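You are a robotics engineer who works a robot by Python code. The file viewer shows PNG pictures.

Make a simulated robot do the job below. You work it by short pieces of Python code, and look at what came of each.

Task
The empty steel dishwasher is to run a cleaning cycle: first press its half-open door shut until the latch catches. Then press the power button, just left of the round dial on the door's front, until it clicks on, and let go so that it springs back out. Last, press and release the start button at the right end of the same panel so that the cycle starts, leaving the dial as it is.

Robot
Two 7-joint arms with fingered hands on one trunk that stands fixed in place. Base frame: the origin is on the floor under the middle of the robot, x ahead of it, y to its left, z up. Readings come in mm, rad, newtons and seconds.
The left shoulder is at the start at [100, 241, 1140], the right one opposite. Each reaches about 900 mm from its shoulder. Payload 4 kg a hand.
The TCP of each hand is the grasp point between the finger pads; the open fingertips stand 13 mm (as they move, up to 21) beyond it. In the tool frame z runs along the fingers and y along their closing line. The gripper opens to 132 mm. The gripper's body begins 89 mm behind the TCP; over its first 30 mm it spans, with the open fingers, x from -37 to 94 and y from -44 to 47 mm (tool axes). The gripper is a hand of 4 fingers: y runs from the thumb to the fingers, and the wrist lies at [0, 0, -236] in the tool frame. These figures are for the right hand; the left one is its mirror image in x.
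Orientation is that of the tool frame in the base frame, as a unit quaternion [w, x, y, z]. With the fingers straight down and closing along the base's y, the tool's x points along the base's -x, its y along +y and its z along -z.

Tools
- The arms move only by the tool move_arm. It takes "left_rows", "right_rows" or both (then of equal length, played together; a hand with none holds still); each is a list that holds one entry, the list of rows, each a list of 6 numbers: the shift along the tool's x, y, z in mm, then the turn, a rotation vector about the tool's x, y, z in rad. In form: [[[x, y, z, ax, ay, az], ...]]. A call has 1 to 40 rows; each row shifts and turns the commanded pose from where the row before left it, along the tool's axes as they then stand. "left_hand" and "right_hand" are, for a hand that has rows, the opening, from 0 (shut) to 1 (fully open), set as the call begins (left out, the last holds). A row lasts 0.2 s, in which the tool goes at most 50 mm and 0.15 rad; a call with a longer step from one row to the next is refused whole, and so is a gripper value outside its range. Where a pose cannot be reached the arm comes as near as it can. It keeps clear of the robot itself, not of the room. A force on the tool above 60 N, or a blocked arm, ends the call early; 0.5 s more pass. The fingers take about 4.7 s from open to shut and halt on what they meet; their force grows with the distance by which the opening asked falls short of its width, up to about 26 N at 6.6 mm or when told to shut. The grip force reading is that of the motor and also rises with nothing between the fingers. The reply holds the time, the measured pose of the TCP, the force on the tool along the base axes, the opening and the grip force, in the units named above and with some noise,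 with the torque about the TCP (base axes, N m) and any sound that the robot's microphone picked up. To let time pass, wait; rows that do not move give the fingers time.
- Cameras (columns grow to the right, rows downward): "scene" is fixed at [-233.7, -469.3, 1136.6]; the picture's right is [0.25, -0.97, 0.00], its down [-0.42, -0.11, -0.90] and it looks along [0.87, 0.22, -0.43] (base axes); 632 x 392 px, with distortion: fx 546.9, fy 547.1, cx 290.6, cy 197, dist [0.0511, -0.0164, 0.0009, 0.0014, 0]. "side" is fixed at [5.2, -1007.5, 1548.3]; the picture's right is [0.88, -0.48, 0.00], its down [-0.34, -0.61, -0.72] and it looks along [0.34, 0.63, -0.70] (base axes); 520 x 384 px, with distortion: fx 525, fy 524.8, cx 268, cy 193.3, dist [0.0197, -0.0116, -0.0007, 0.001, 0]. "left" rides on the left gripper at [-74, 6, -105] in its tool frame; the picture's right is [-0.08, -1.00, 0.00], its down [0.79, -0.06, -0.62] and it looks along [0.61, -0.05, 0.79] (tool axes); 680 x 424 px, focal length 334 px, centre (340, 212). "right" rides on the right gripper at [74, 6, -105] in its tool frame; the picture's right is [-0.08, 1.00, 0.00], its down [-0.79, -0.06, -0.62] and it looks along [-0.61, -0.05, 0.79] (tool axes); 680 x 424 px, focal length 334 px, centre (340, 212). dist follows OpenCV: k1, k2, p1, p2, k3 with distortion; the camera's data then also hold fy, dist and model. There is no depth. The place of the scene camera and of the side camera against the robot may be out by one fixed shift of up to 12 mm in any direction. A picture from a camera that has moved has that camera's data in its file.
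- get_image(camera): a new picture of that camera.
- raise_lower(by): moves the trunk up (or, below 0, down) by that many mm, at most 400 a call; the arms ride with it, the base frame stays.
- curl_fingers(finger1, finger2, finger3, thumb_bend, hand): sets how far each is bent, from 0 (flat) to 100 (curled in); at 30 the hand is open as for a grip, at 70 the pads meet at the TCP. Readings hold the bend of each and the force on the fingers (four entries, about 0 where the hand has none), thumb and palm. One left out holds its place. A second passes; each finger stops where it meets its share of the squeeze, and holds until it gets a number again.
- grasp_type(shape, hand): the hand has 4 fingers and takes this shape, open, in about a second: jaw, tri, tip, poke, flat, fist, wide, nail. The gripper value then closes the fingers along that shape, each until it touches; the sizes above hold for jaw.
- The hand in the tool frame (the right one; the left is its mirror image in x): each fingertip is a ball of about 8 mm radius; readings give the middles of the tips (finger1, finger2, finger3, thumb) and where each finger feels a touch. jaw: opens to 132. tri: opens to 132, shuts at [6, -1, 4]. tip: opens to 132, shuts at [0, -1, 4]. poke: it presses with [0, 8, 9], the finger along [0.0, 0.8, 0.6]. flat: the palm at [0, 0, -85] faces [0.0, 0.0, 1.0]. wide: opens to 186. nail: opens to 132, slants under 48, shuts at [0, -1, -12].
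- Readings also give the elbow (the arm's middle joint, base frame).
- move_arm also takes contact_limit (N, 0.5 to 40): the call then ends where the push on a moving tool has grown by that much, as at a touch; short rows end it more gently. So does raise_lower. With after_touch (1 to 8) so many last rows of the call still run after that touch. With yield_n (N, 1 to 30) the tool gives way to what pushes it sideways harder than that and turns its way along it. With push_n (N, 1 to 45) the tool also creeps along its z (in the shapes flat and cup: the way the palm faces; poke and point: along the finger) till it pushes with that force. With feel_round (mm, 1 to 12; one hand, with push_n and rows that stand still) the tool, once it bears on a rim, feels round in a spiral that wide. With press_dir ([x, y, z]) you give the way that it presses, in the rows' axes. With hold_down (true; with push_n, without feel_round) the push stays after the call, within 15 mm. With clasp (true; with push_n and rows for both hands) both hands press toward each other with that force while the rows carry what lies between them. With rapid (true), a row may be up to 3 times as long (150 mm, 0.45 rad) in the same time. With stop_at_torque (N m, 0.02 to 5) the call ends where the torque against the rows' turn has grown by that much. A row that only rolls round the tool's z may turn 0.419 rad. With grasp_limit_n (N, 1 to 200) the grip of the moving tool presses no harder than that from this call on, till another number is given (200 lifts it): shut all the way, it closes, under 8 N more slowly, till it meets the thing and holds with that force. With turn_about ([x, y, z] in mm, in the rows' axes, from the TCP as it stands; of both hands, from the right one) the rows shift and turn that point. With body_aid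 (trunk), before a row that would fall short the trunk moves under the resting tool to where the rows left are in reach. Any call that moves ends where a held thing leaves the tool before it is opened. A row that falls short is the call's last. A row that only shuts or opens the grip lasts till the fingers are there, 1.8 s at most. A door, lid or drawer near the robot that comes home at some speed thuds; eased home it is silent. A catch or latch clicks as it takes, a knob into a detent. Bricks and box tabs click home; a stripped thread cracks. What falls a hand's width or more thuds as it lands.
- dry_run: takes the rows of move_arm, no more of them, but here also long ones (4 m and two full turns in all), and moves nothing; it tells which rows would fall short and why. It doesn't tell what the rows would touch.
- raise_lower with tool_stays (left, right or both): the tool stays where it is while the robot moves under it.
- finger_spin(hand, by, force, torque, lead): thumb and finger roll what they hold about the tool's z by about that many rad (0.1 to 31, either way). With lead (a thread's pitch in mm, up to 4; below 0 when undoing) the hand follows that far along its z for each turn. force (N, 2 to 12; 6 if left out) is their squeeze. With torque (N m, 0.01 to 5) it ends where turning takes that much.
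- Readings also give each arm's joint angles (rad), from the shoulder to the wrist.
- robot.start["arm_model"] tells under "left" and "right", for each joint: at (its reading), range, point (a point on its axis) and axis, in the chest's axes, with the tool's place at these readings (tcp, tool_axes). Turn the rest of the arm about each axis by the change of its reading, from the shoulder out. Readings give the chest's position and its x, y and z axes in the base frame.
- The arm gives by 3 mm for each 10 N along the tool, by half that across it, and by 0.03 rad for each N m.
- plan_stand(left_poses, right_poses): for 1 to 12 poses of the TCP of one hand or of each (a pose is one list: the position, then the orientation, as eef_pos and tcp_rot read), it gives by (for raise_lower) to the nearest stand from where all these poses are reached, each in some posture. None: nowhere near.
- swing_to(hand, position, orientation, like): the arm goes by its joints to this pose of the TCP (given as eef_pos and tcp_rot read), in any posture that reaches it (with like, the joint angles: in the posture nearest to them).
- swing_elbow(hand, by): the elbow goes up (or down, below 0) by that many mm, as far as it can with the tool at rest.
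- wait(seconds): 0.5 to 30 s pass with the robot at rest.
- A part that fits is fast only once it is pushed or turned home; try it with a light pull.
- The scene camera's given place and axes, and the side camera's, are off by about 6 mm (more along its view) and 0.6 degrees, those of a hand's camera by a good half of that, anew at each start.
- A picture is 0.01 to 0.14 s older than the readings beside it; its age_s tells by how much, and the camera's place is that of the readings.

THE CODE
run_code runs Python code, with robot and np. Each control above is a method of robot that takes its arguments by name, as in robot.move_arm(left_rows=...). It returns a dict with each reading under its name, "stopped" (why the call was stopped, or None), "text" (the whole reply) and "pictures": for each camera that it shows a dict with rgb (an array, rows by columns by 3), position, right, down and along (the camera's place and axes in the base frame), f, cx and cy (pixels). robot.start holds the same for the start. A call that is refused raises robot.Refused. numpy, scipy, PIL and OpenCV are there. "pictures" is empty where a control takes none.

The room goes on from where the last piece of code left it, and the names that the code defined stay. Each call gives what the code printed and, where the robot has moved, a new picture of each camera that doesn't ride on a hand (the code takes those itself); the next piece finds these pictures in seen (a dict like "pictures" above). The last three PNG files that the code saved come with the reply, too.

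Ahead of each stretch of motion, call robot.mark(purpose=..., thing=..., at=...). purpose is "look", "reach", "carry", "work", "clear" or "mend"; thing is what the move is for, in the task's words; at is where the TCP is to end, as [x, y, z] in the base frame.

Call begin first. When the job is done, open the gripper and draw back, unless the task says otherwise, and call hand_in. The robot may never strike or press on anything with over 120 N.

Request:
begin()

```text
The code runs in /workdir/runs/start0.
time_s: 0.0
left_eef_pos: [456.7, -59.5, 913.5]
left_tcp_rot: [0.0, 0.0, 1.0, 0.001]
left_wrist_force: [0.5, -0.1, 0.7]
left_wrist_torque: [0.0, -0.01, 0.01]
left_finger_gap: 131.9
left_grip_force: 0.1
left_shape: jaw
left_bend: [30.0, 30.0, 30.0, 30.0]
left_finger forces: [0.1, 0.0, 0.1, 0.0, 0.0, 0.0]
left_fingertips: [[-23.3, 73.6, 5.6], [0.0, 73.8, 4.8], [22.8, 74.0, 4.7], [-0.2, -76.0, 4.3]]
left_joint angles: [2.162, 0.068, 1.192, 1.768, 1.92, 1.175, -0.019]
left_elbow: [422.9, 237.0, 1261.6]
right_eef_pos: [380.7, -477.9, 900.6]
right_tcp_rot: [0.0, 0.001, 1.0, -0.001]
right_wrist_force: [-0.4, -0.5, -0.1]
right_wrist_torque: [0.04, 0.01, -0.01]
right_finger_gap: 132.1
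right_grip_force: 0.1
right_shape: jaw
right_bend: [30.0, 30.0, 30.0, 30.0]
right_finger forces: [0.1, 0.0, 0.0, 0.0, 0.1, 0.0]
right_fingertips: [[23.6, 73.5, 5.6], [-0.4, 74.1, 4.5], [-22.9, 74.6, 5.4], [0.3, -75.0, 3.9]]
right_joint angles: [2.943, 0.431, -0.583, 2.154, -0.267, -0.436, -2.03]
right_elbow: [239.6, -401.4, 1411.9]
trunk travel left (down, up): [-155.0, 196.0]
chest position: [80.1, -0.2, 1144.4]
chest axes: [[0.981, -0.0002, -0.1938], [0.0002, 1.0, 0.0], [0.1938, 0.0, 0.981]]
at 0 s; pictures: scene, side
```

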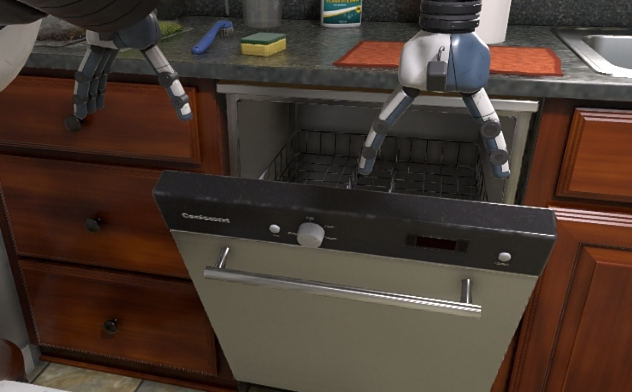

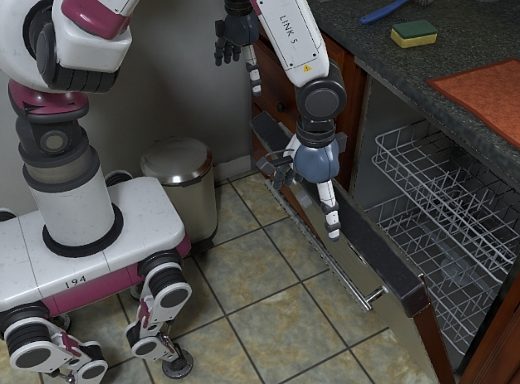

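```python
from PIL import Image
import cv2
P={}
for c in ['scene','side','left','right']:
    r=robot.get_image(camera=c)
    P[c]=r['pictures'][c]
    print(c,{k:v for k,v in P[c].items() if k!='rgb'})
def up(p,name,s=2,box=None):
    im=Image.fromarray(p['rgb'])
    if box: im=im.crop(box)
    im.resize((im.width*s,im.height*s),Image.LANCZOS).save(name)
up(P['scene'],'scene.png',3)
up(P['left'],'left.png',2)
up(P['right'],'right.png',2)
print(robot.start.keys())
print(robot.start['arm_model'])
```

```text
scene {'position': array([-233.7, -469.3, 1136.6]), 'right': array([ 0.2462, -0.9692,  0.    ]), 'down': array([-0.418 , -0.1062, -0.9022]), 'along': array([ 0.8744,  0.2221, -0.4313]), 'f': 546.9, 'cx': 290.6, 'cy': 197.0, 'fy': 547.1, 'dist': array([ 0.0511, -0.0164,  0.0009,  0.0014,  0.    ]), 'model': 'radial', 'age_s': 0.084}
side {'position': array([    5.2, -1007.5,  1548.3]), 'right': array([ 0.8767, -0.481 ,  0.    ]), 'down': array([-0.3359, -0.6122, -0.7158]), 'along': array([ 0.3443,  0.6275, -0.6983]), 'f': 525.0, 'cx': 268.0, 'cy': 193.3, 'fy': 524.8, 'dist': array([ 0.0197, -0.0116, -0.0007,  0.001 ,  0.    ]), 'model': 'radial', 'age_s': 0.081}
left {'position': array([ 532.4,  -52.6, 1019.2]), 'right': array([ 0.0776, -0.997 ,  0.0011]), 'down': array([-0.7843, -0.0603,  0.6175]), 'along': array([-0.6156, -0.0488, -0.7865]), 'f': 334.1, 'cx': 340.0, 'cy': 212.0, 'age_s': 0.077}
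right {'position': array([ 305.8, -470.4, 1005.1]), 'right': array([ 7.810e-02,  9.969e-01, -1.000e-04]), 'down': array([ 0.7865, -0.0615,  0.6146]), 'along': array([ 0.6127, -0.0481, -0.7889]), 'f': 334.1, 'cx': 340.0, 'cy': 212.0, 'age_s': 0.077}
dict_keys(['stopped', 'text', 'time_s', 'left_eef_pos', 'left_tcp_rot', 'left_wrist_force', 'left_wrist_torque', 'left_finger_gap', 'left_grip_force', 'left_shape', 'left_bend', 'left_finger forces', 'left_fingertips', 'left_joint angles', 'left_elbow', 'right_eef_pos', 'right_tcp_rot', 'right_wrist_force', 'right_wrist_torque', 'right_finger_gap', 'right_grip_force', 'right_shape', 'right_bend', 'right_finger forces', 'right_fingertips', 'right_joint angles', 'right_elbow', 'trunk travel left (down, up)', 'chest position', 'chest axes', 'pictures', 'arm_model'])
{'left': {'at': [2.16159, 0.06894, 1.19171, 1.76732, 1.91951, 1.17461, -0.01955], 'range': [[-1.15192, 2.96706], [-0.40143, 2.56563], [-2.56563, 2.56563], [0.03491, 2.51327], [-2.86234, 2.86234], [-2.00713, 2.00713], [-3.00197, 3.00197]], 'point': [[20.0, 170.2, 0.0], [20.0, 241.2, 0.0], [105.3, 248.3, 57.2], [312.2, 236.6, 182.5], [347.9, 139.6, 159.4], [367.8, -59.1, 78.6], [378.4, -59.1, 24.6]], 'axis': [[0.0, -1.0, 0.0], [-0.557, 0.0, 0.8305], [-0.8285, -0.0688, -0.5557], [0.4963, 0.3692, -0.7857], [-0.0924, 0.9224, 0.375], [0.9808, 0.0195, 0.1939], [-0.1939, 0.0, 0.981]], 'slides': [False, False, False, False, False, False, False], 'tcp': [413.6, -59.1, -153.3], 'tool_axes': [[-0.981, 0.0, -0.1939], [0.0001, 1.0, 0.0], [0.1939, 0.0, -0.981]]}, 'right': {'at': [2.94297, 0.43162, -0.58364, 2.15391, -0.26773, -0.43563, -2.02982], 'range': [[-1.15192, 2.96706], [-0.40143, 2.56563], [-2.56563, 2.56563], [0.03491, 2.51327], [-2.86234, 2.86234], [-2.00713, 2.00713], [-3.00197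, 3.00197]], 'point': [[20.0, -170.2, 0.0], [20.0, -241.2, 0.0], [38.5, -284.3, 91.7], [105.0, -400.0, 293.7], [177.9, -438.0, 227.0], [295.6, -478.4, 51.1], [306.2, -478.4, -2.9]], 'axis': [[0.0, -1.0, 0.0], [0.9803, 0.0, -0.1974], [0.1793, -0.4184, 0.8904], [0.6091, 0.7579, 0.2335], [0.5461, -0.1873, -0.8165], [-0.4352, -0.8962, -0.0855], [0.193, -0.0002, -0.9812]], 'slides': [False, False, False, False, False, False, False], 'tcp': [341.2, -478.4, -180.8], 'tool_axes': [[-0.9812, 0.0006, -0.193], [0.0006, 1.0, 0.0], [0.193, -0.0002, -0.9812]]}}
at 0 s; pictures: scene.png, left.png, right.png
```

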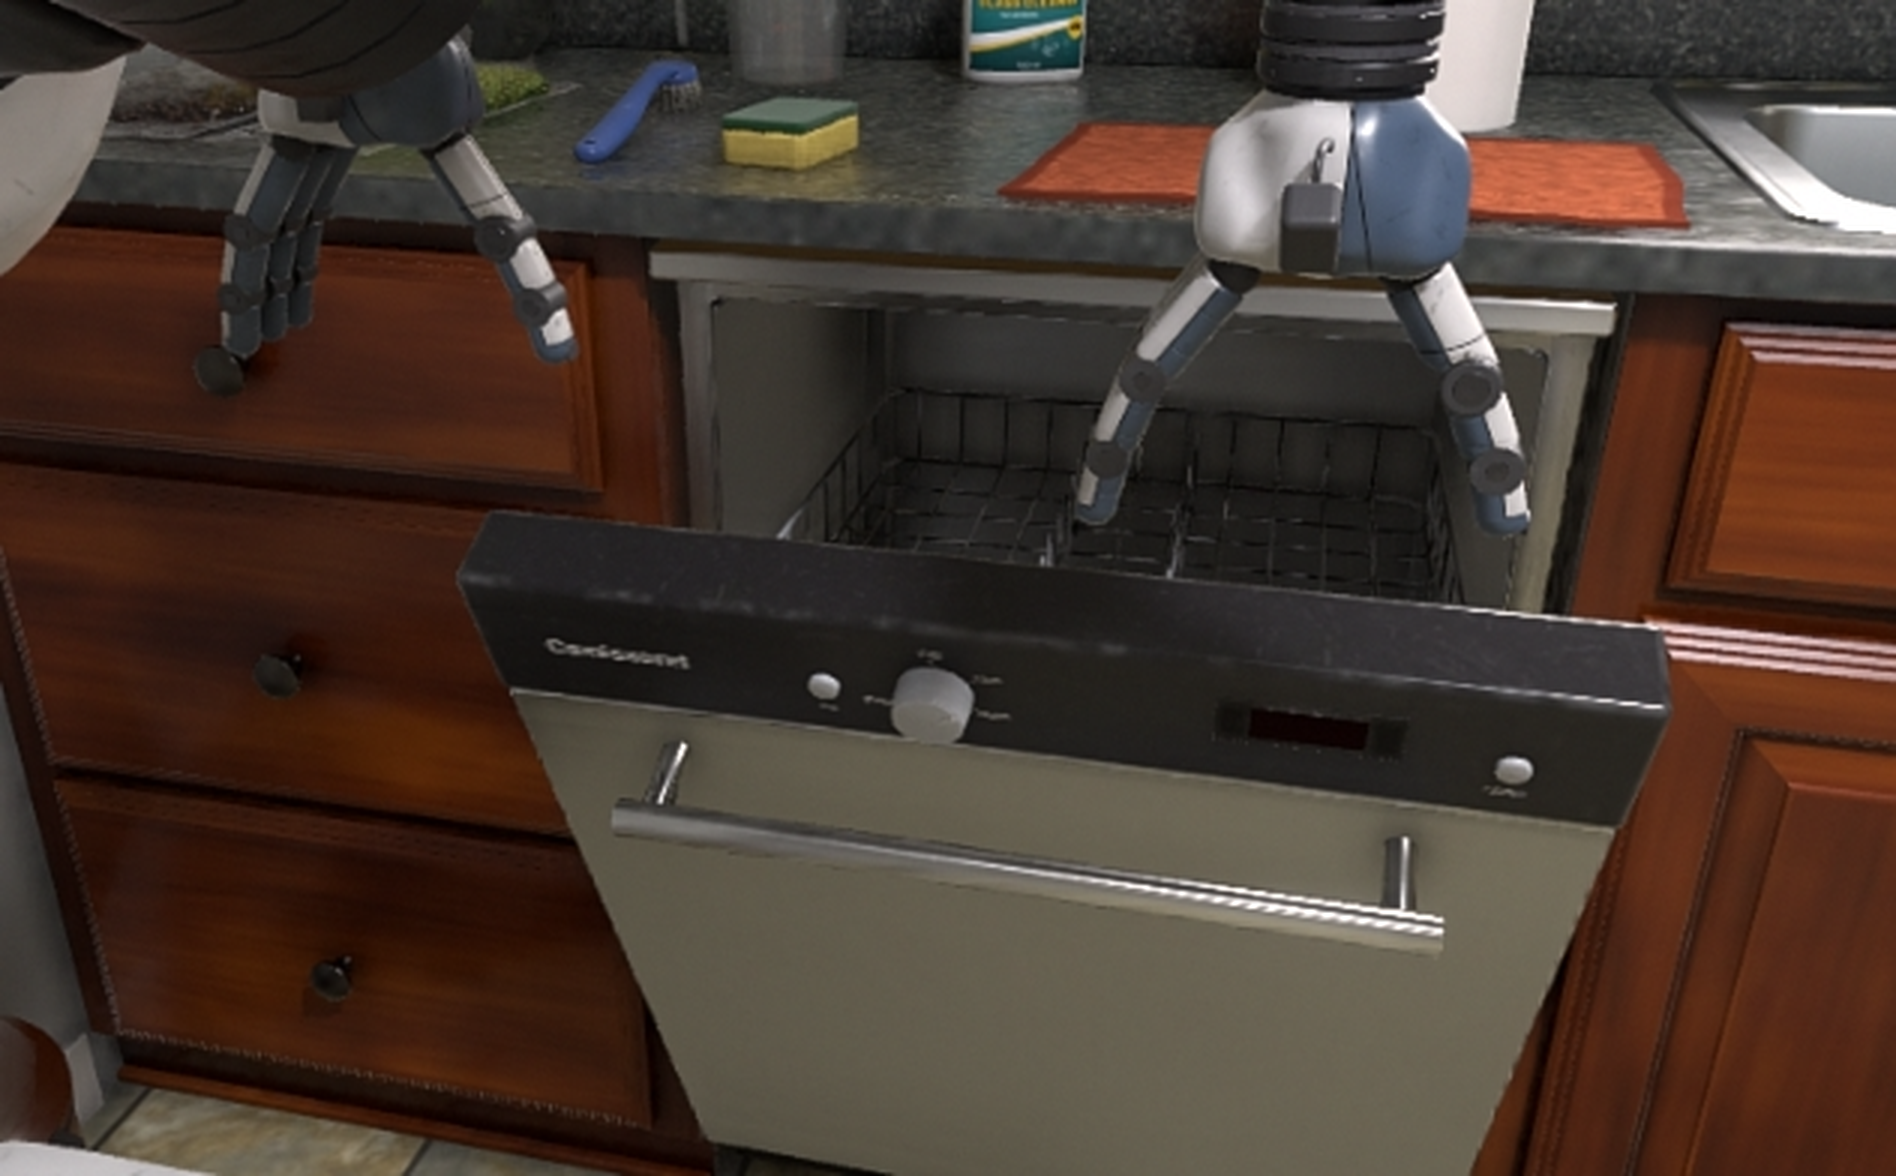

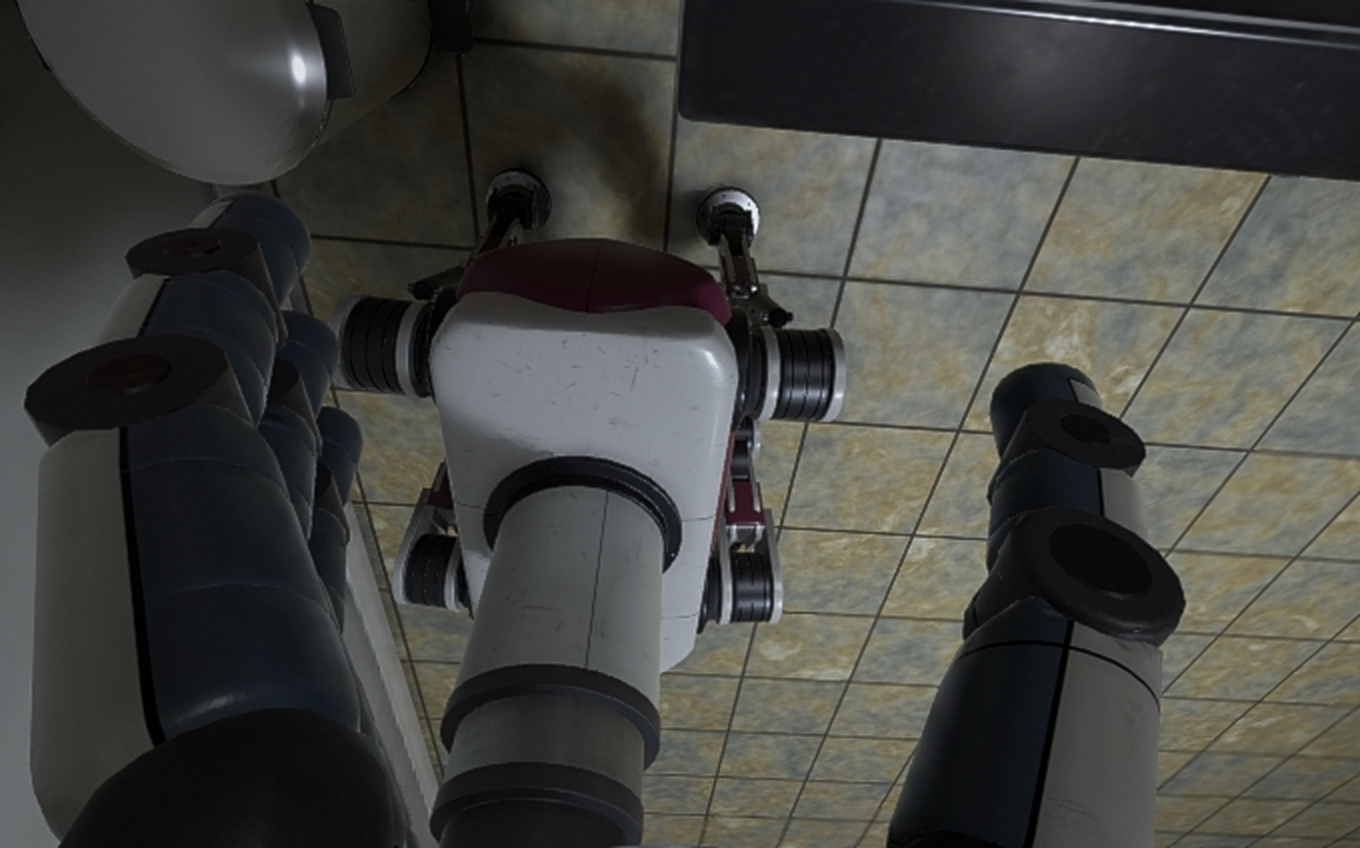

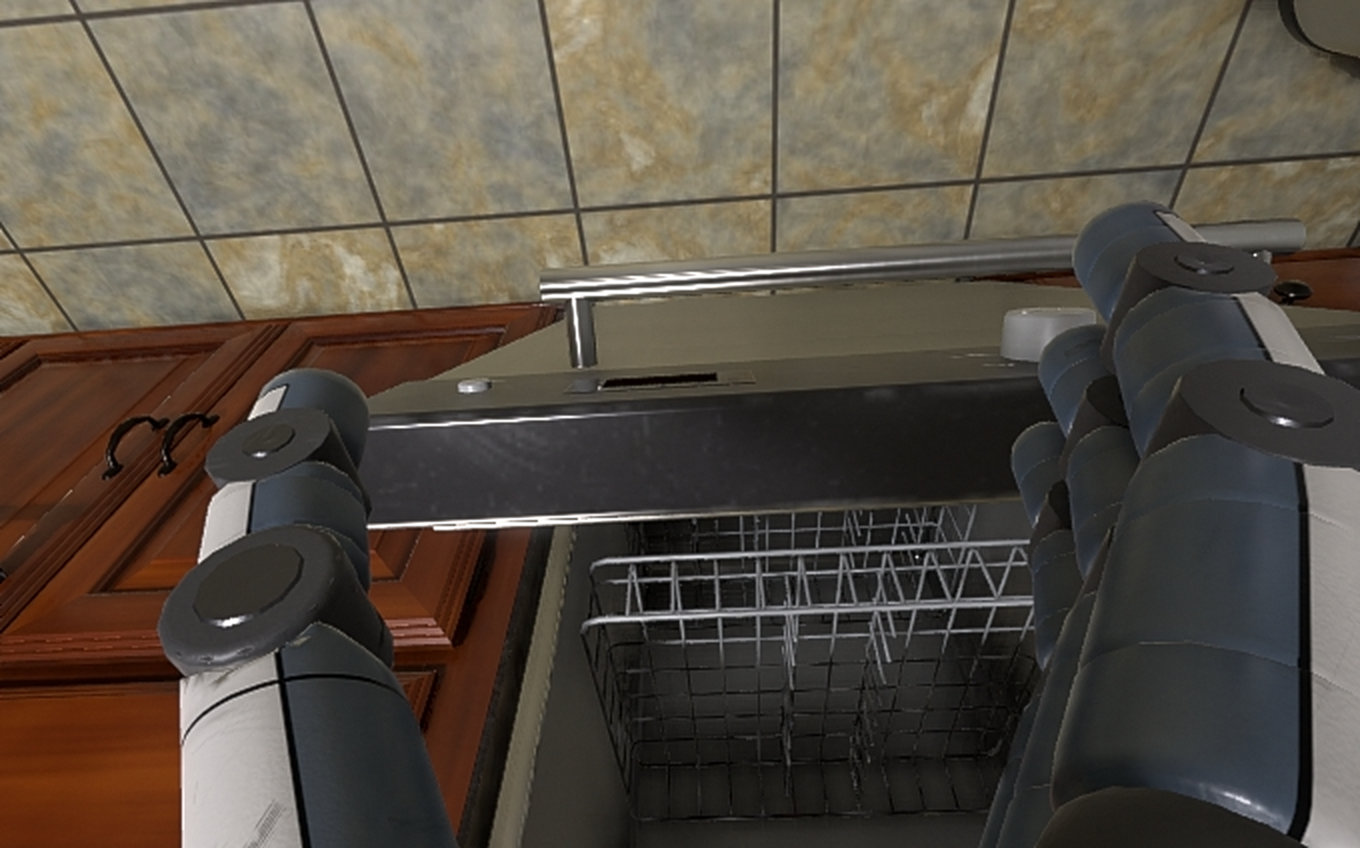

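```python
up(P['side'],'side.png',3)
up(P['side'],'side2.png',6,(230,90,520,384))
```

```text
at 0 s; pictures: side.png, side2.png
```

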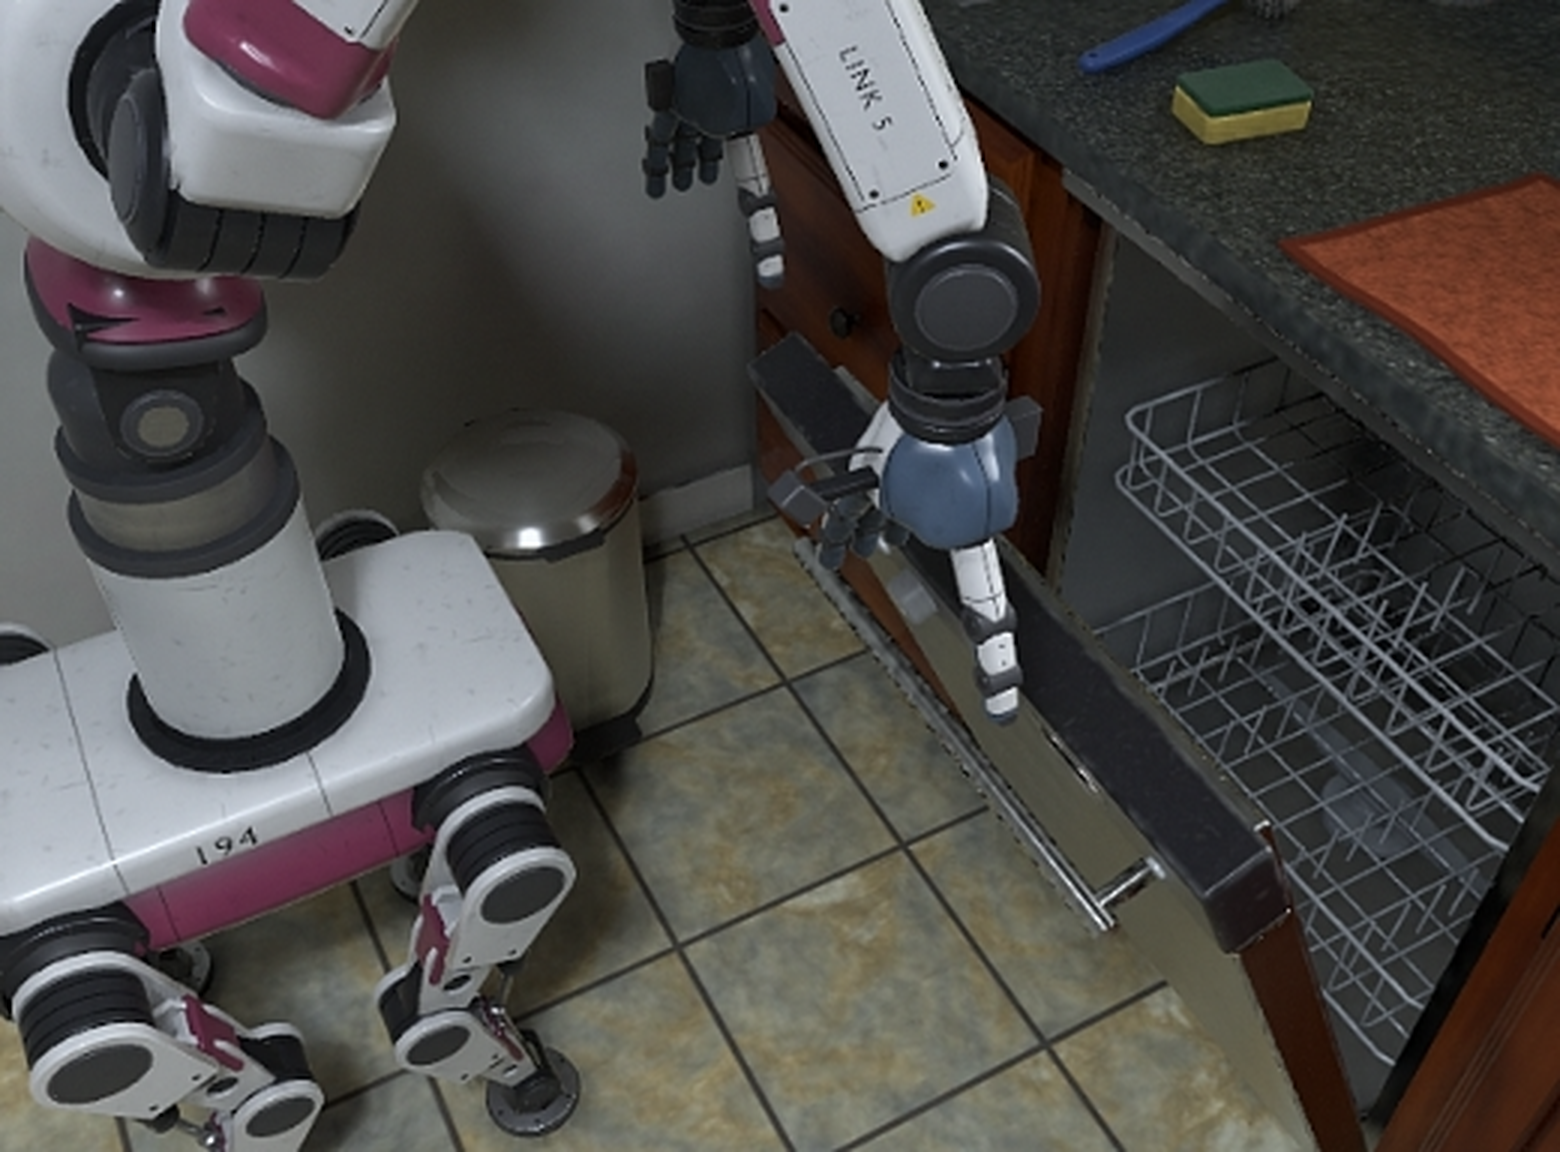

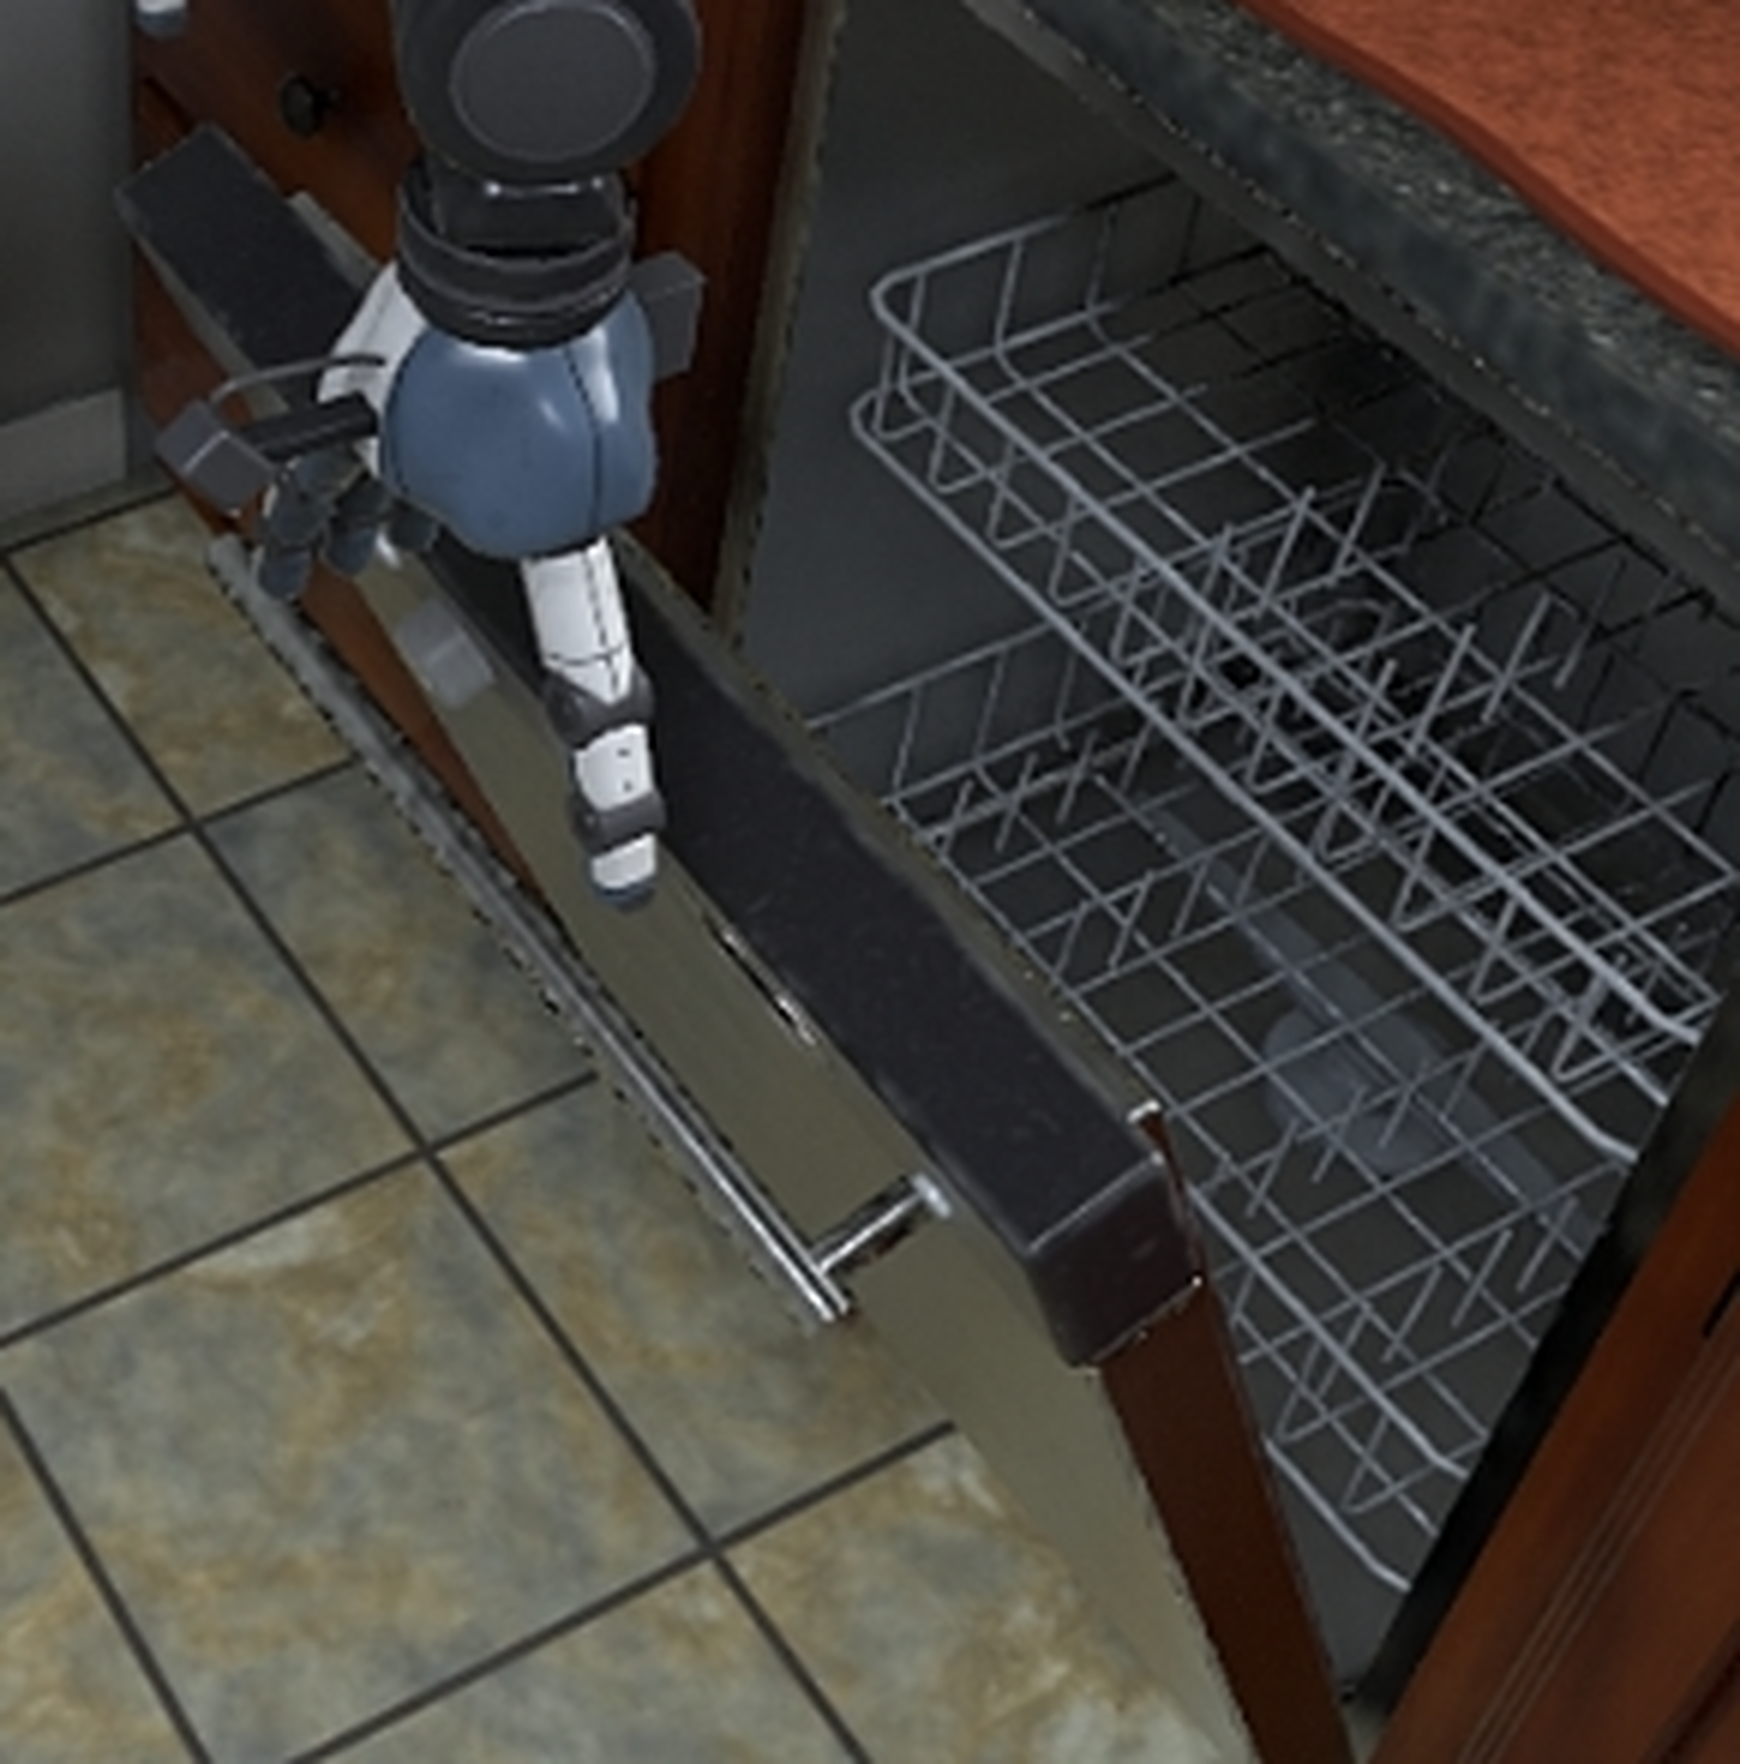

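```python
np.set_printoptions(precision=1,suppress=True)
def ray(p,u,v):
    fy=p.get('fy',p['f'])
    if 'dist' in p:
        K=np.array([[p['f'],0,p['cx']],[0,fy,p['cy']],[0,0,1]])
        x,y=cv2.undistortPoints(np.array([[[u,v]]],float),K,np.array(p['dist']))[0,0]
    else:
        x,y=(u-p['cx'])/p['f'],(v-p['cy'])/fy
    d=x*np.array(p['right'])+y*np.array(p['down'])+np.array(p['along'])
    return np.array(p['position'],float),d/np.linalg.norm(d)
def proj(p,X):
    d=np.array(X,float)-p['position']
    c=np.array([d@p['right'],d@p['down'],d@p['along']])
    fy=p.get('fy',p['f'])
    K=np.array([[p['f'],0,p['cx']],[0,fy,p['cy']],[0,0,1]])
    return cv2.projectPoints(c[None],np.zeros(3),np.zeros(3),K,np.array(p.get('dist',np.zeros(5)),float))[0][0,0]
def tri(obs):
    A=np.zeros((3,3));b=np.zeros(3);R=[]
    for p,u,v in obs:
        o,d=ray(p,u,v);M=np.eye(3)-np.outer(d,d);A+=M;b+=M@o;R.append((o,M))
    X=np.linalg.solve(A,b)
    return X,np.array([np.linalg.norm(M@(X-o)) for o,M in R])
def plane(p,u,v,n,d0):
    o,d=ray(p,u,v);n=np.array(n,float)
    return o+d*(d0-n@o)/(n@d)
S=lambda u,v:(P['scene'],u/3,v/3)
D=lambda u,v:(P['side'],u/3,v/3)
D2=lambda u,v:(P['side'],230+u/6,90+v/6)
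Rr=lambda u,v:(P['right'],u/2,v/2)
L=lambda u,v:(P['left'],u/2,v/2)
pts={
'top front left':[S(459,577),D2(117,195),L(682,118)],
'top back left':[S(489,513),D2(208,125)],
'top front right':[S(1668,712),D2(1030,1255)],
'top back right':[S(1660,632),D2(1160,1158)],
'panel bottom right':[S(1620,828),D2(1072,1365)],
'start':[S(1514,771),D2(928,1197),Rr(474,383)],
'power':[S(824,687),D2(388,553)],
'dial':[S(928,715),D2(425,665),Rr(1050,315)],
'handle right':[S(1442,934),D2(832,1318),Rr(541,286)],
'handle left':[S(614,818),D2(222,545),Rr(1303,235)],
'post right base':[S(1402,843),Rr(584,364)],
'tub top left':[S(652,254),D(1064,172)],
'R thumb':[S(1505,515),D(1000,705)],
'L thumb':[S(555,345),D(770,273)],
'sponge':[S(800,168),D(1205,143)],
'mat':[S(1000,193),D(1280,245)],
'knob':[S(275,677),D(840,322)],
}
T={}
for k,o in pts.items():
    T[k],e=tri(o);print(k,T[k],e)
```

```text
top front left [473.  -61.6 767.3] [3.8 2.1 3.4]
top back left [512.2 -66.  789.9] [0.6 0.6]
top front right [ 467.1 -653.3  772.6] [2.6 2.6]
top back right [ 511.  -653.4  790.6] [2.2 2.2]
panel bottom right [ 502.  -653.9  689.2] [2.9 2.9]
start [ 488.7 -595.9  719.5] [4.1 5.9 5.4]
power [ 484.1 -262.1  723.4] [1.1 1.1]
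dial [ 466.9 -317.8  726. ] [2.7 5.6 7.7]
handle right [ 481.6 -575.2  626.8] [4.5 5.2 5.7]
handle left [ 479.4 -136.5  632.2] [ 5.8  4.8 10.6]
post right base [ 533.2 -554.8  645.1] [5. 5.]
tub top left [770.2 -66.5 867.7] [2.6 2.6]
R thumb [ 374.2 -558.4  896.1] [0.8 0.8]
L thumb [ 452.4 -141.4  908.4] [0.4 0.4]
sponge [ 844.9 -146.8  913.1] [2.5 2.5]
mat [ 796.8 -292.4  913.6] [2.7 2.7]
knob [745.1 257.6 523.2] [0.5 0.5]
at 0 s; pictures: none, as the robot has not moved
```

```python
for nm,(u,v) in {'TL':(459,577),'panelBL':(512,690),'BL':(708,1140),'tubTL':(652,254),'tubTLb':(652,277),'tubBL':(718,1150)}.items():
    print(nm,plane(*S(u,v),[0,1,0],-63))
for nm,(u,v) in {'TFR':(1030,1255),'TBR':(1160,1158),'pBR':(1072,1365),'pBRb':(1198,1280),'doorF':(1100,1365),'doorFlow':(1255,1760),'doorBlow':(1358,1760),'cab':(1735,940),'cab2':(1345,1700),'cab3':(1738,1105),'cab4':(1372,1760)}.items():
    print(nm,plane(*D2(u,v),[0,1,0],-654))
for nm,(u,v) in {'tubTR':(1612,304),'tubTRb':(1612,333),'cntL':(300,205),'cntR':(1850,300)}.items():
    print(nm,plane(*S(u,v),[1,0,0],770))
print(tri([S(708,1140),Rr(1012,281)]))
print(plane(*Rr(560,322),[0,1,0],-654),plane(*Rr(1012,281),[0,1,0],-62))
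up(P['scene'],'a.png',8,(140,160,360,300))
up(P['scene'],'b.png',8,(380,190,580,330))
up(P['right'],'c.png',4,(170,90,680,290))
```

```text
TL [477.4 -63.  767.6]
panelBL [521.5 -63.  675.5]
BL [786.6 -63.   87.4]
tubTL [774.9 -63.  868.5]
tubTLb [772.4 -63.  853.7]
tubBL [809.2 -63.   54.8]
TFR [ 467.2 -654.   768.9]
TBR [ 511.2 -654.   787.4]
pBR [ 503.1 -654.   683.2]
pBRb [ 550.9 -654.   696.2]
doorF [ 516.9 -654.   672.8]
doorFlow [ 721.3 -654.   198.8]
doorBlow [ 811.3 -654.   109.9]
cab [ 769.3 -654.   738.6]
cab2 [ 771.5 -654.   207.3]
cab3 [ 831.1 -654.   609.2]
cab4 [ 824.5 -654.    96.9]
tubTR [ 770.  -651.1  875.1]
tubTRb [ 770.  -654.3  858.3]
cntL [770.  190.1 887.1]
cntR [ 770.  -769.5  884.7]
(array([748.1, -62.4, 142.9]), array([21.4, 21.4]))
[ 709.4 -654.   260.8] [734.4 -62.  188.5]
at 0 s; pictures: a.png, b.png
```

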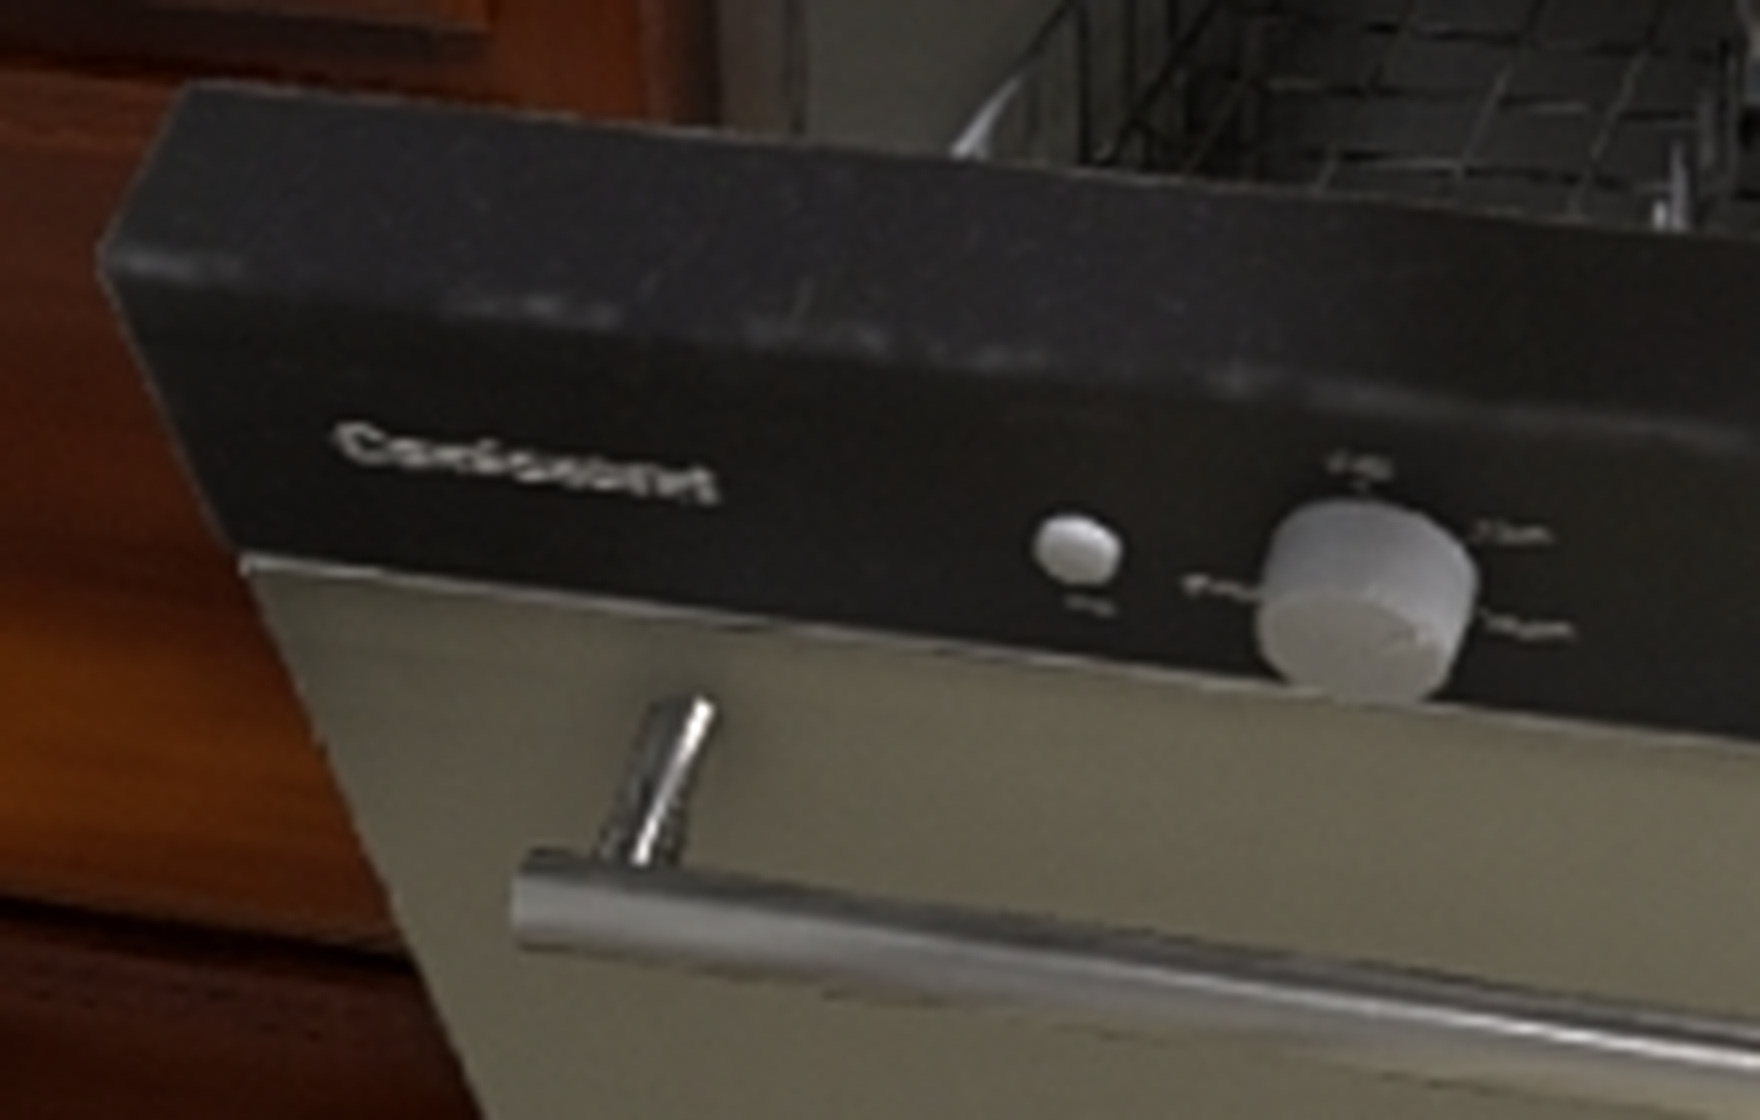

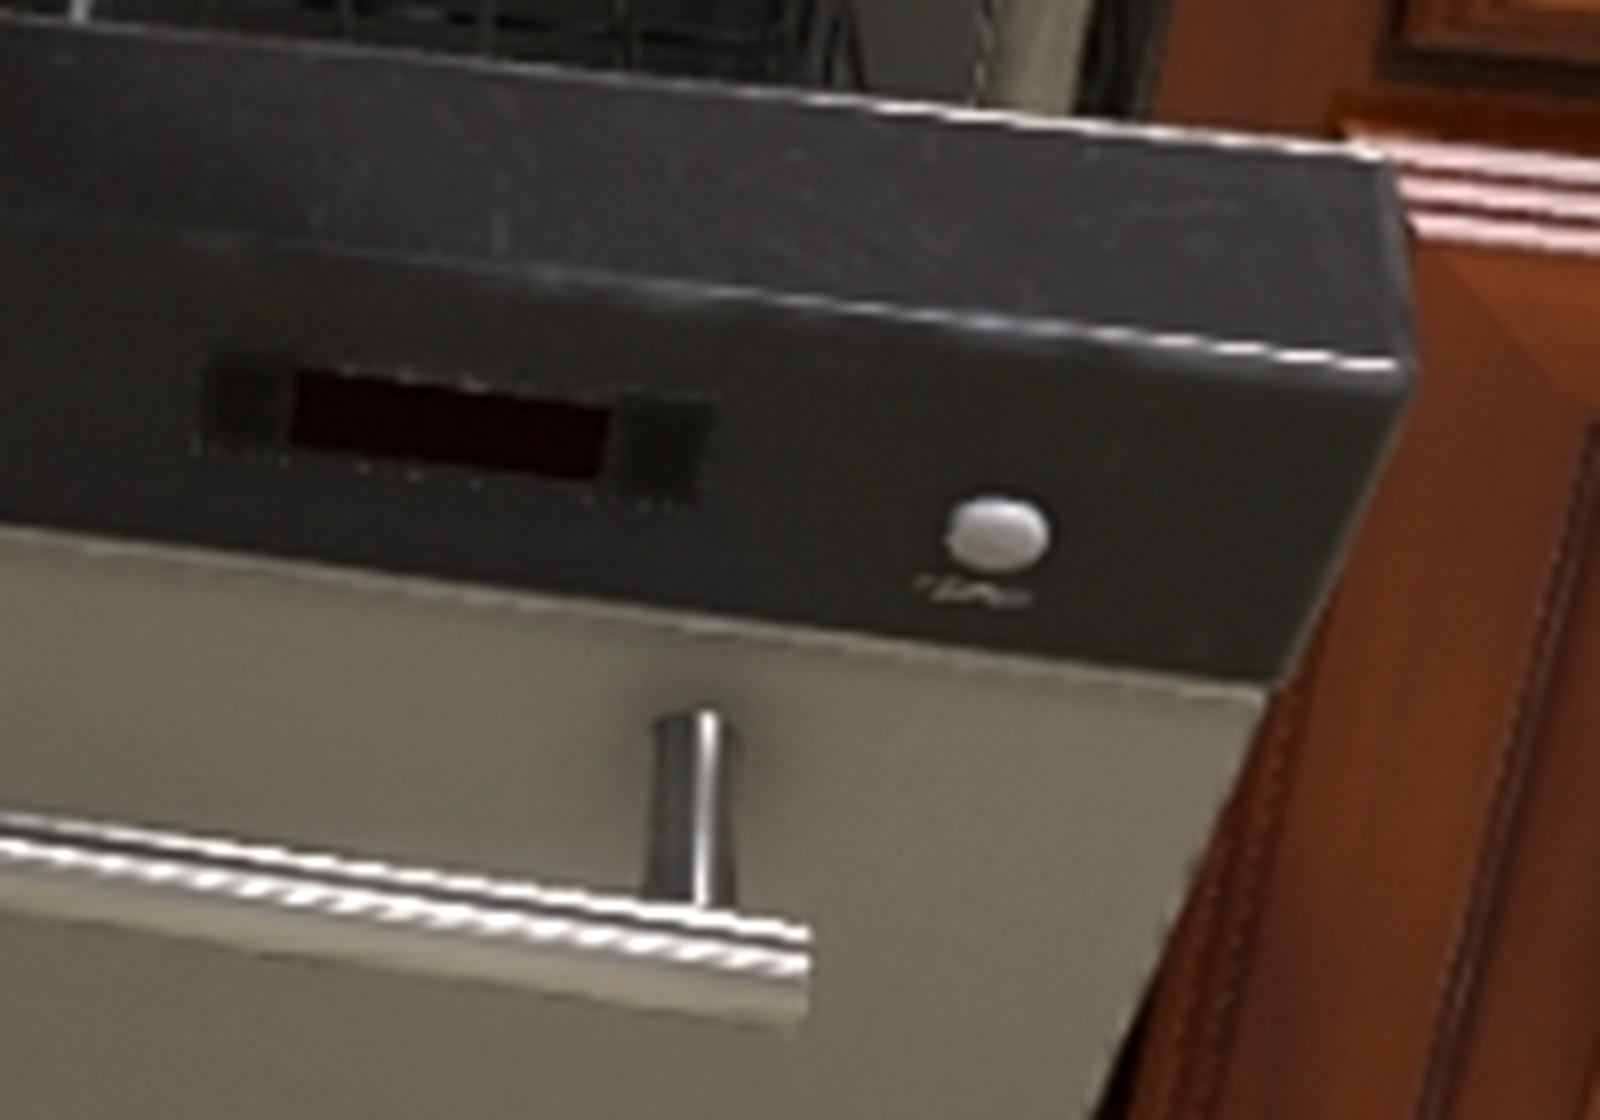

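```python
from scipy.spatial.transform import Rotation as Ro, Slerp
def Rq(q): return Ro.from_quat([q[1],q[2],q[3],q[0]])
def qR(R):
    q=R.as_quat(); return [q[3],q[0],q[1],q[2]]
def pose(r): return np.array(r['right_eef_pos'],float),Rq(r['right_tcp_rot'])
def torows(p,R,path):
    rows=[]
    for p1,R1 in path:
        rows.append([float(a) for a in np.r_[R.inv().apply(p1-p),(R.inv()*R1).as_rotvec()]]);p,R=p1,R1
    return rows
def bez(ps,t):
    ps=[np.array(a,float) for a in ps]
    while len(ps)>1: ps=[a*(1-t)+b*t for a,b in zip(ps,ps[1:])]
    return ps[0]
def ease(t): return 0.5*t+0.5*t*t*(3-2*t)
def curve(ps,R0,R1,n):
    sl=Slerp([0,1],Ro.concatenate([R0,R1]))
    return [(bez(ps,ease(i/n)),sl(min(1,ease(i/n)))) for i in range(1,n+1)]
Rf=Ro.from_matrix(np.array([[0,1,0],[0,0,1],[1,0,0]],float).T)
def ori(pitch,yaw=0,roll=0): return Ro.from_euler('z',yaw,degrees=True)*Ro.from_euler('y',pitch,degrees=True)*Rf*Ro.from_euler('z',roll,degrees=True)
H=np.array([790,0,120.])
def arc(p,deg):
    return H+Ro.from_euler('y',deg,degrees=True).apply(np.array(p)-H)
c0=np.array([488,-400,726.])
print(arc(c0,24),arc(T['power'],24),arc(T['start'],24),arc(T['top front left'],24))
for k,uv in {'dispL':(1216,720),'dispR':(1405,740),'dialR':(973,700)}.items():
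    n=np.array([np.cos(np.radians(24)),0,np.sin(np.radians(24))]);print(k,plane(*S(*uv),n,n@np.array([470,0,770])))
p0,R0=pose(robot.start)
for pitch in [0,10]:
    R1=ori(pitch)
    path=curve([p0,[370,-440,750],[440,-400,708]],R0,R1,20)+[(arc(c0,a),R1) for a in np.linspace(0,24,9)]
    print(pitch,robot.dry_run(right_rows=[torows(p0,R0,path)])['text'])
print(robot.plan_stand(right_poses=[[440,-400,708]+qR(ori(0)),[765,-400,800]+qR(ori(0)),[760,-258,800]+qR(ori(0)),[760,-592,800]+qR(ori(0))])['text'])
```

```text
[ 760.6 -400.   796.4] [ 755.9 -262.1  795.6] [ 758.6 -595.9  790.2] [763.7 -61.6 840.3]
dispL [ 487.1 -460.3  731.5]
dispR [ 486.1 -548.   733.9]
dialR [ 490.5 -338.8  723.8]
0 right hand would fall short: row 6, 7, 8, 9, 10, 11, 12, 13, 14, 15, 16, 17, 18, 19, 20, 21, 22, 23, 24, 25, 26, 27, 28, 29 (row 6: joint 1, 7 at its end (1 is at the shoulder); short by 6.0 mm and 0.052 rad; another posture of the arm reaches the last pose; with body_aid the robot looks for a place from which the rows are in reach)
right fingertips at the last pose, as now bent (base frame): [[765.0, -377.0, 871.0], [765.0, -400.0, 871.0], [765.0, -423.0, 871.0], [764.0, -400.0, 722.0]]
10 right hand would fall short: row 7, 8, 9, 10, 11, 12, 13, 14, 15, 16, 17, 18, 19, 20, 21, 22, 23, 24, 25, 26, 27, 28, 29 (row 7: joint 1, 7 at its end (1 is at the shoulder); short by 13.0 mm and 0.105 rad; another posture of the arm reaches the last pose; with body_aid the robot looks for a place from which the rows are in reach)
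right fingertips at the last pose, as now bent (base frame): [[777.0, -377.0, 869.0], [777.0, -400.0, 869.0], [777.0, -423.0, 869.0], [750.0, -400.0, 722.0]]
by: -100.0
at 0 s; pictures: scene, side
```

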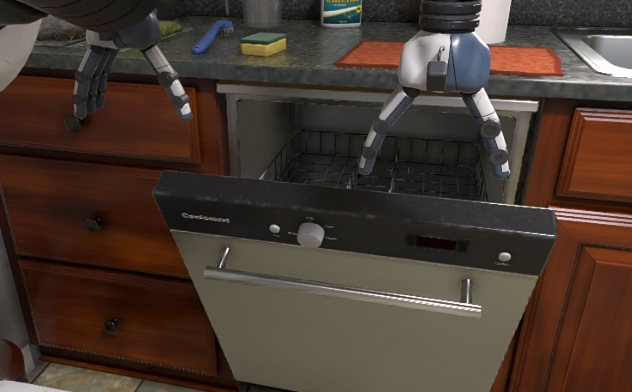

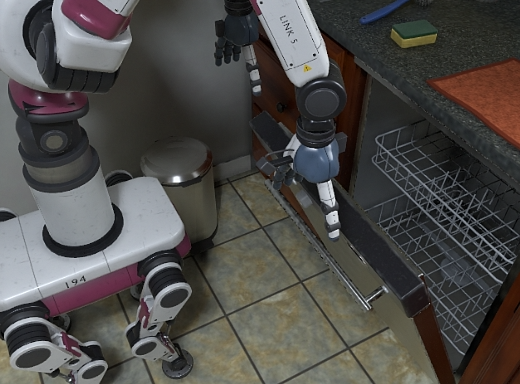

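```python
np.set_printoptions(precision=2,suppress=True)
AM=robot.start['arm_model']['right']
def fk(q,r=robot.start):
    Rt=np.eye(3);t=np.zeros(3);js=[]
    for i in range(7):
        pt=np.array(AM['point'][i]);js.append(Rt@pt+t)
        Ri=Ro.from_rotvec(np.array(AM['axis'][i])*(q[i]-AM['at'][i])).as_matrix()
        t=t+Rt@(pt-Ri@pt);Rt=Rt@Ri
    C=np.array(r['chest axes']).T;c=np.array(r['chest position'])
    return c+C@(Rt@np.array(AM['tcp'])+t), C@Rt@np.array(AM['tool_axes']).T, np.array([c+C@j for j in js])
q0=np.array(robot.start['right_joint angles'])
print(fk(q0))
for roll in [-90,-135,179,90]:
  for pitch in [0,15,30]:
    R1=ori(pitch,0,roll)
    path=curve([p0,[370,-440,750],[440,-400,708]],R0,R1,24)+[(arc(c0,a),R1) for a in np.linspace(0,24,9)]
    print(roll,pitch,R1.as_matrix()[:,0],robot.dry_run(right_rows=[torows(p0,R0,path)])['text'].split('\n')[0])
```

```text
(array([ 379.86, -478.4 ,  901.06]), array([[-1.,  0., -0.],
       [ 0.,  1., -0.],
       [ 0.,  0., -1.]]), array([[  99.69, -170.4 , 1140.52],
       [  99.67, -241.4 , 1140.52],
       [ 135.59, -284.45, 1226.92],
       [ 239.99, -400.02, 1412.27],
       [ 298.62, -438.01, 1332.73],
       [ 380.06, -478.43, 1137.39],
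       [ 379.99, -478.42, 1082.37]]))
-90 0 [ 0.  0. -1.] right hand would fall short: row 28, 29, 30, 31, 32, 33 (row 28: joint 1, 2 at its end (1 is at the shoulder); short by 30.0 mm and 0.0 rad; another posture of the arm reaches the last pose; with body_aid the robot looks for a place from which the rows are in reach)
-90 15 [-0.26  0.   -0.97] right hand would fall short: row 28, 29, 30, 31, 32, 33 (row 28: joint 1, 7 at its end (1 is at the shoulder); short by 34.0 mm and 0.0 rad; another posture of the arm reaches the last pose; with body_aid the robot looks for a place from which the rows are in reach)
-90 30 [-0.5   0.   -0.87] every row is in reach
-135 0 [ 0.   -0.71 -0.71] every row is in reach
-135 15 [-0.18 -0.71 -0.68] every row is in reach
-135 30 [-0.35 -0.71 -0.61] every row is in reach
179 0 [ 0.   -1.    0.02] right hand would fall short: row 9, 10, 11, 12, 23, 24 (row 9: joint 4 at its end (1 is at the shoulder); short by 6.0 mm and 0.052 rad; another posture of the arm reaches the last pose; with body_aid the robot looks for a place from which the rows are in reach)
179 15 [ 0.   -1.    0.02] right hand would fall short: row 24 (row 24: joint 6, 7 at its end (1 is at the shoulder); short by 5.0 mm and 0.07 rad; another posture of the arm reaches the last pose; with body_aid the robot looks for a place from which the rows are in reach)
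179 30 [ 0.01 -1.    0.02] every row is in reach
90 0 [0. 0. 1.] every row is in reach
90 15 [0.26 0.   0.97] every row is in reach
90 30 [0.5  0.   0.87] right hand would fall short: row 26, 27, 28, 29, 30, 31, 32, 33 (row 26: joint 1, 7 at its end (1 is at the shoulder); short by 17.0 mm and 0.0 rad; another posture of the arm reaches the last pose; with body_aid the robot looks for a place from which the rows are in reach)
at 0 s; pictures: scene, side
```

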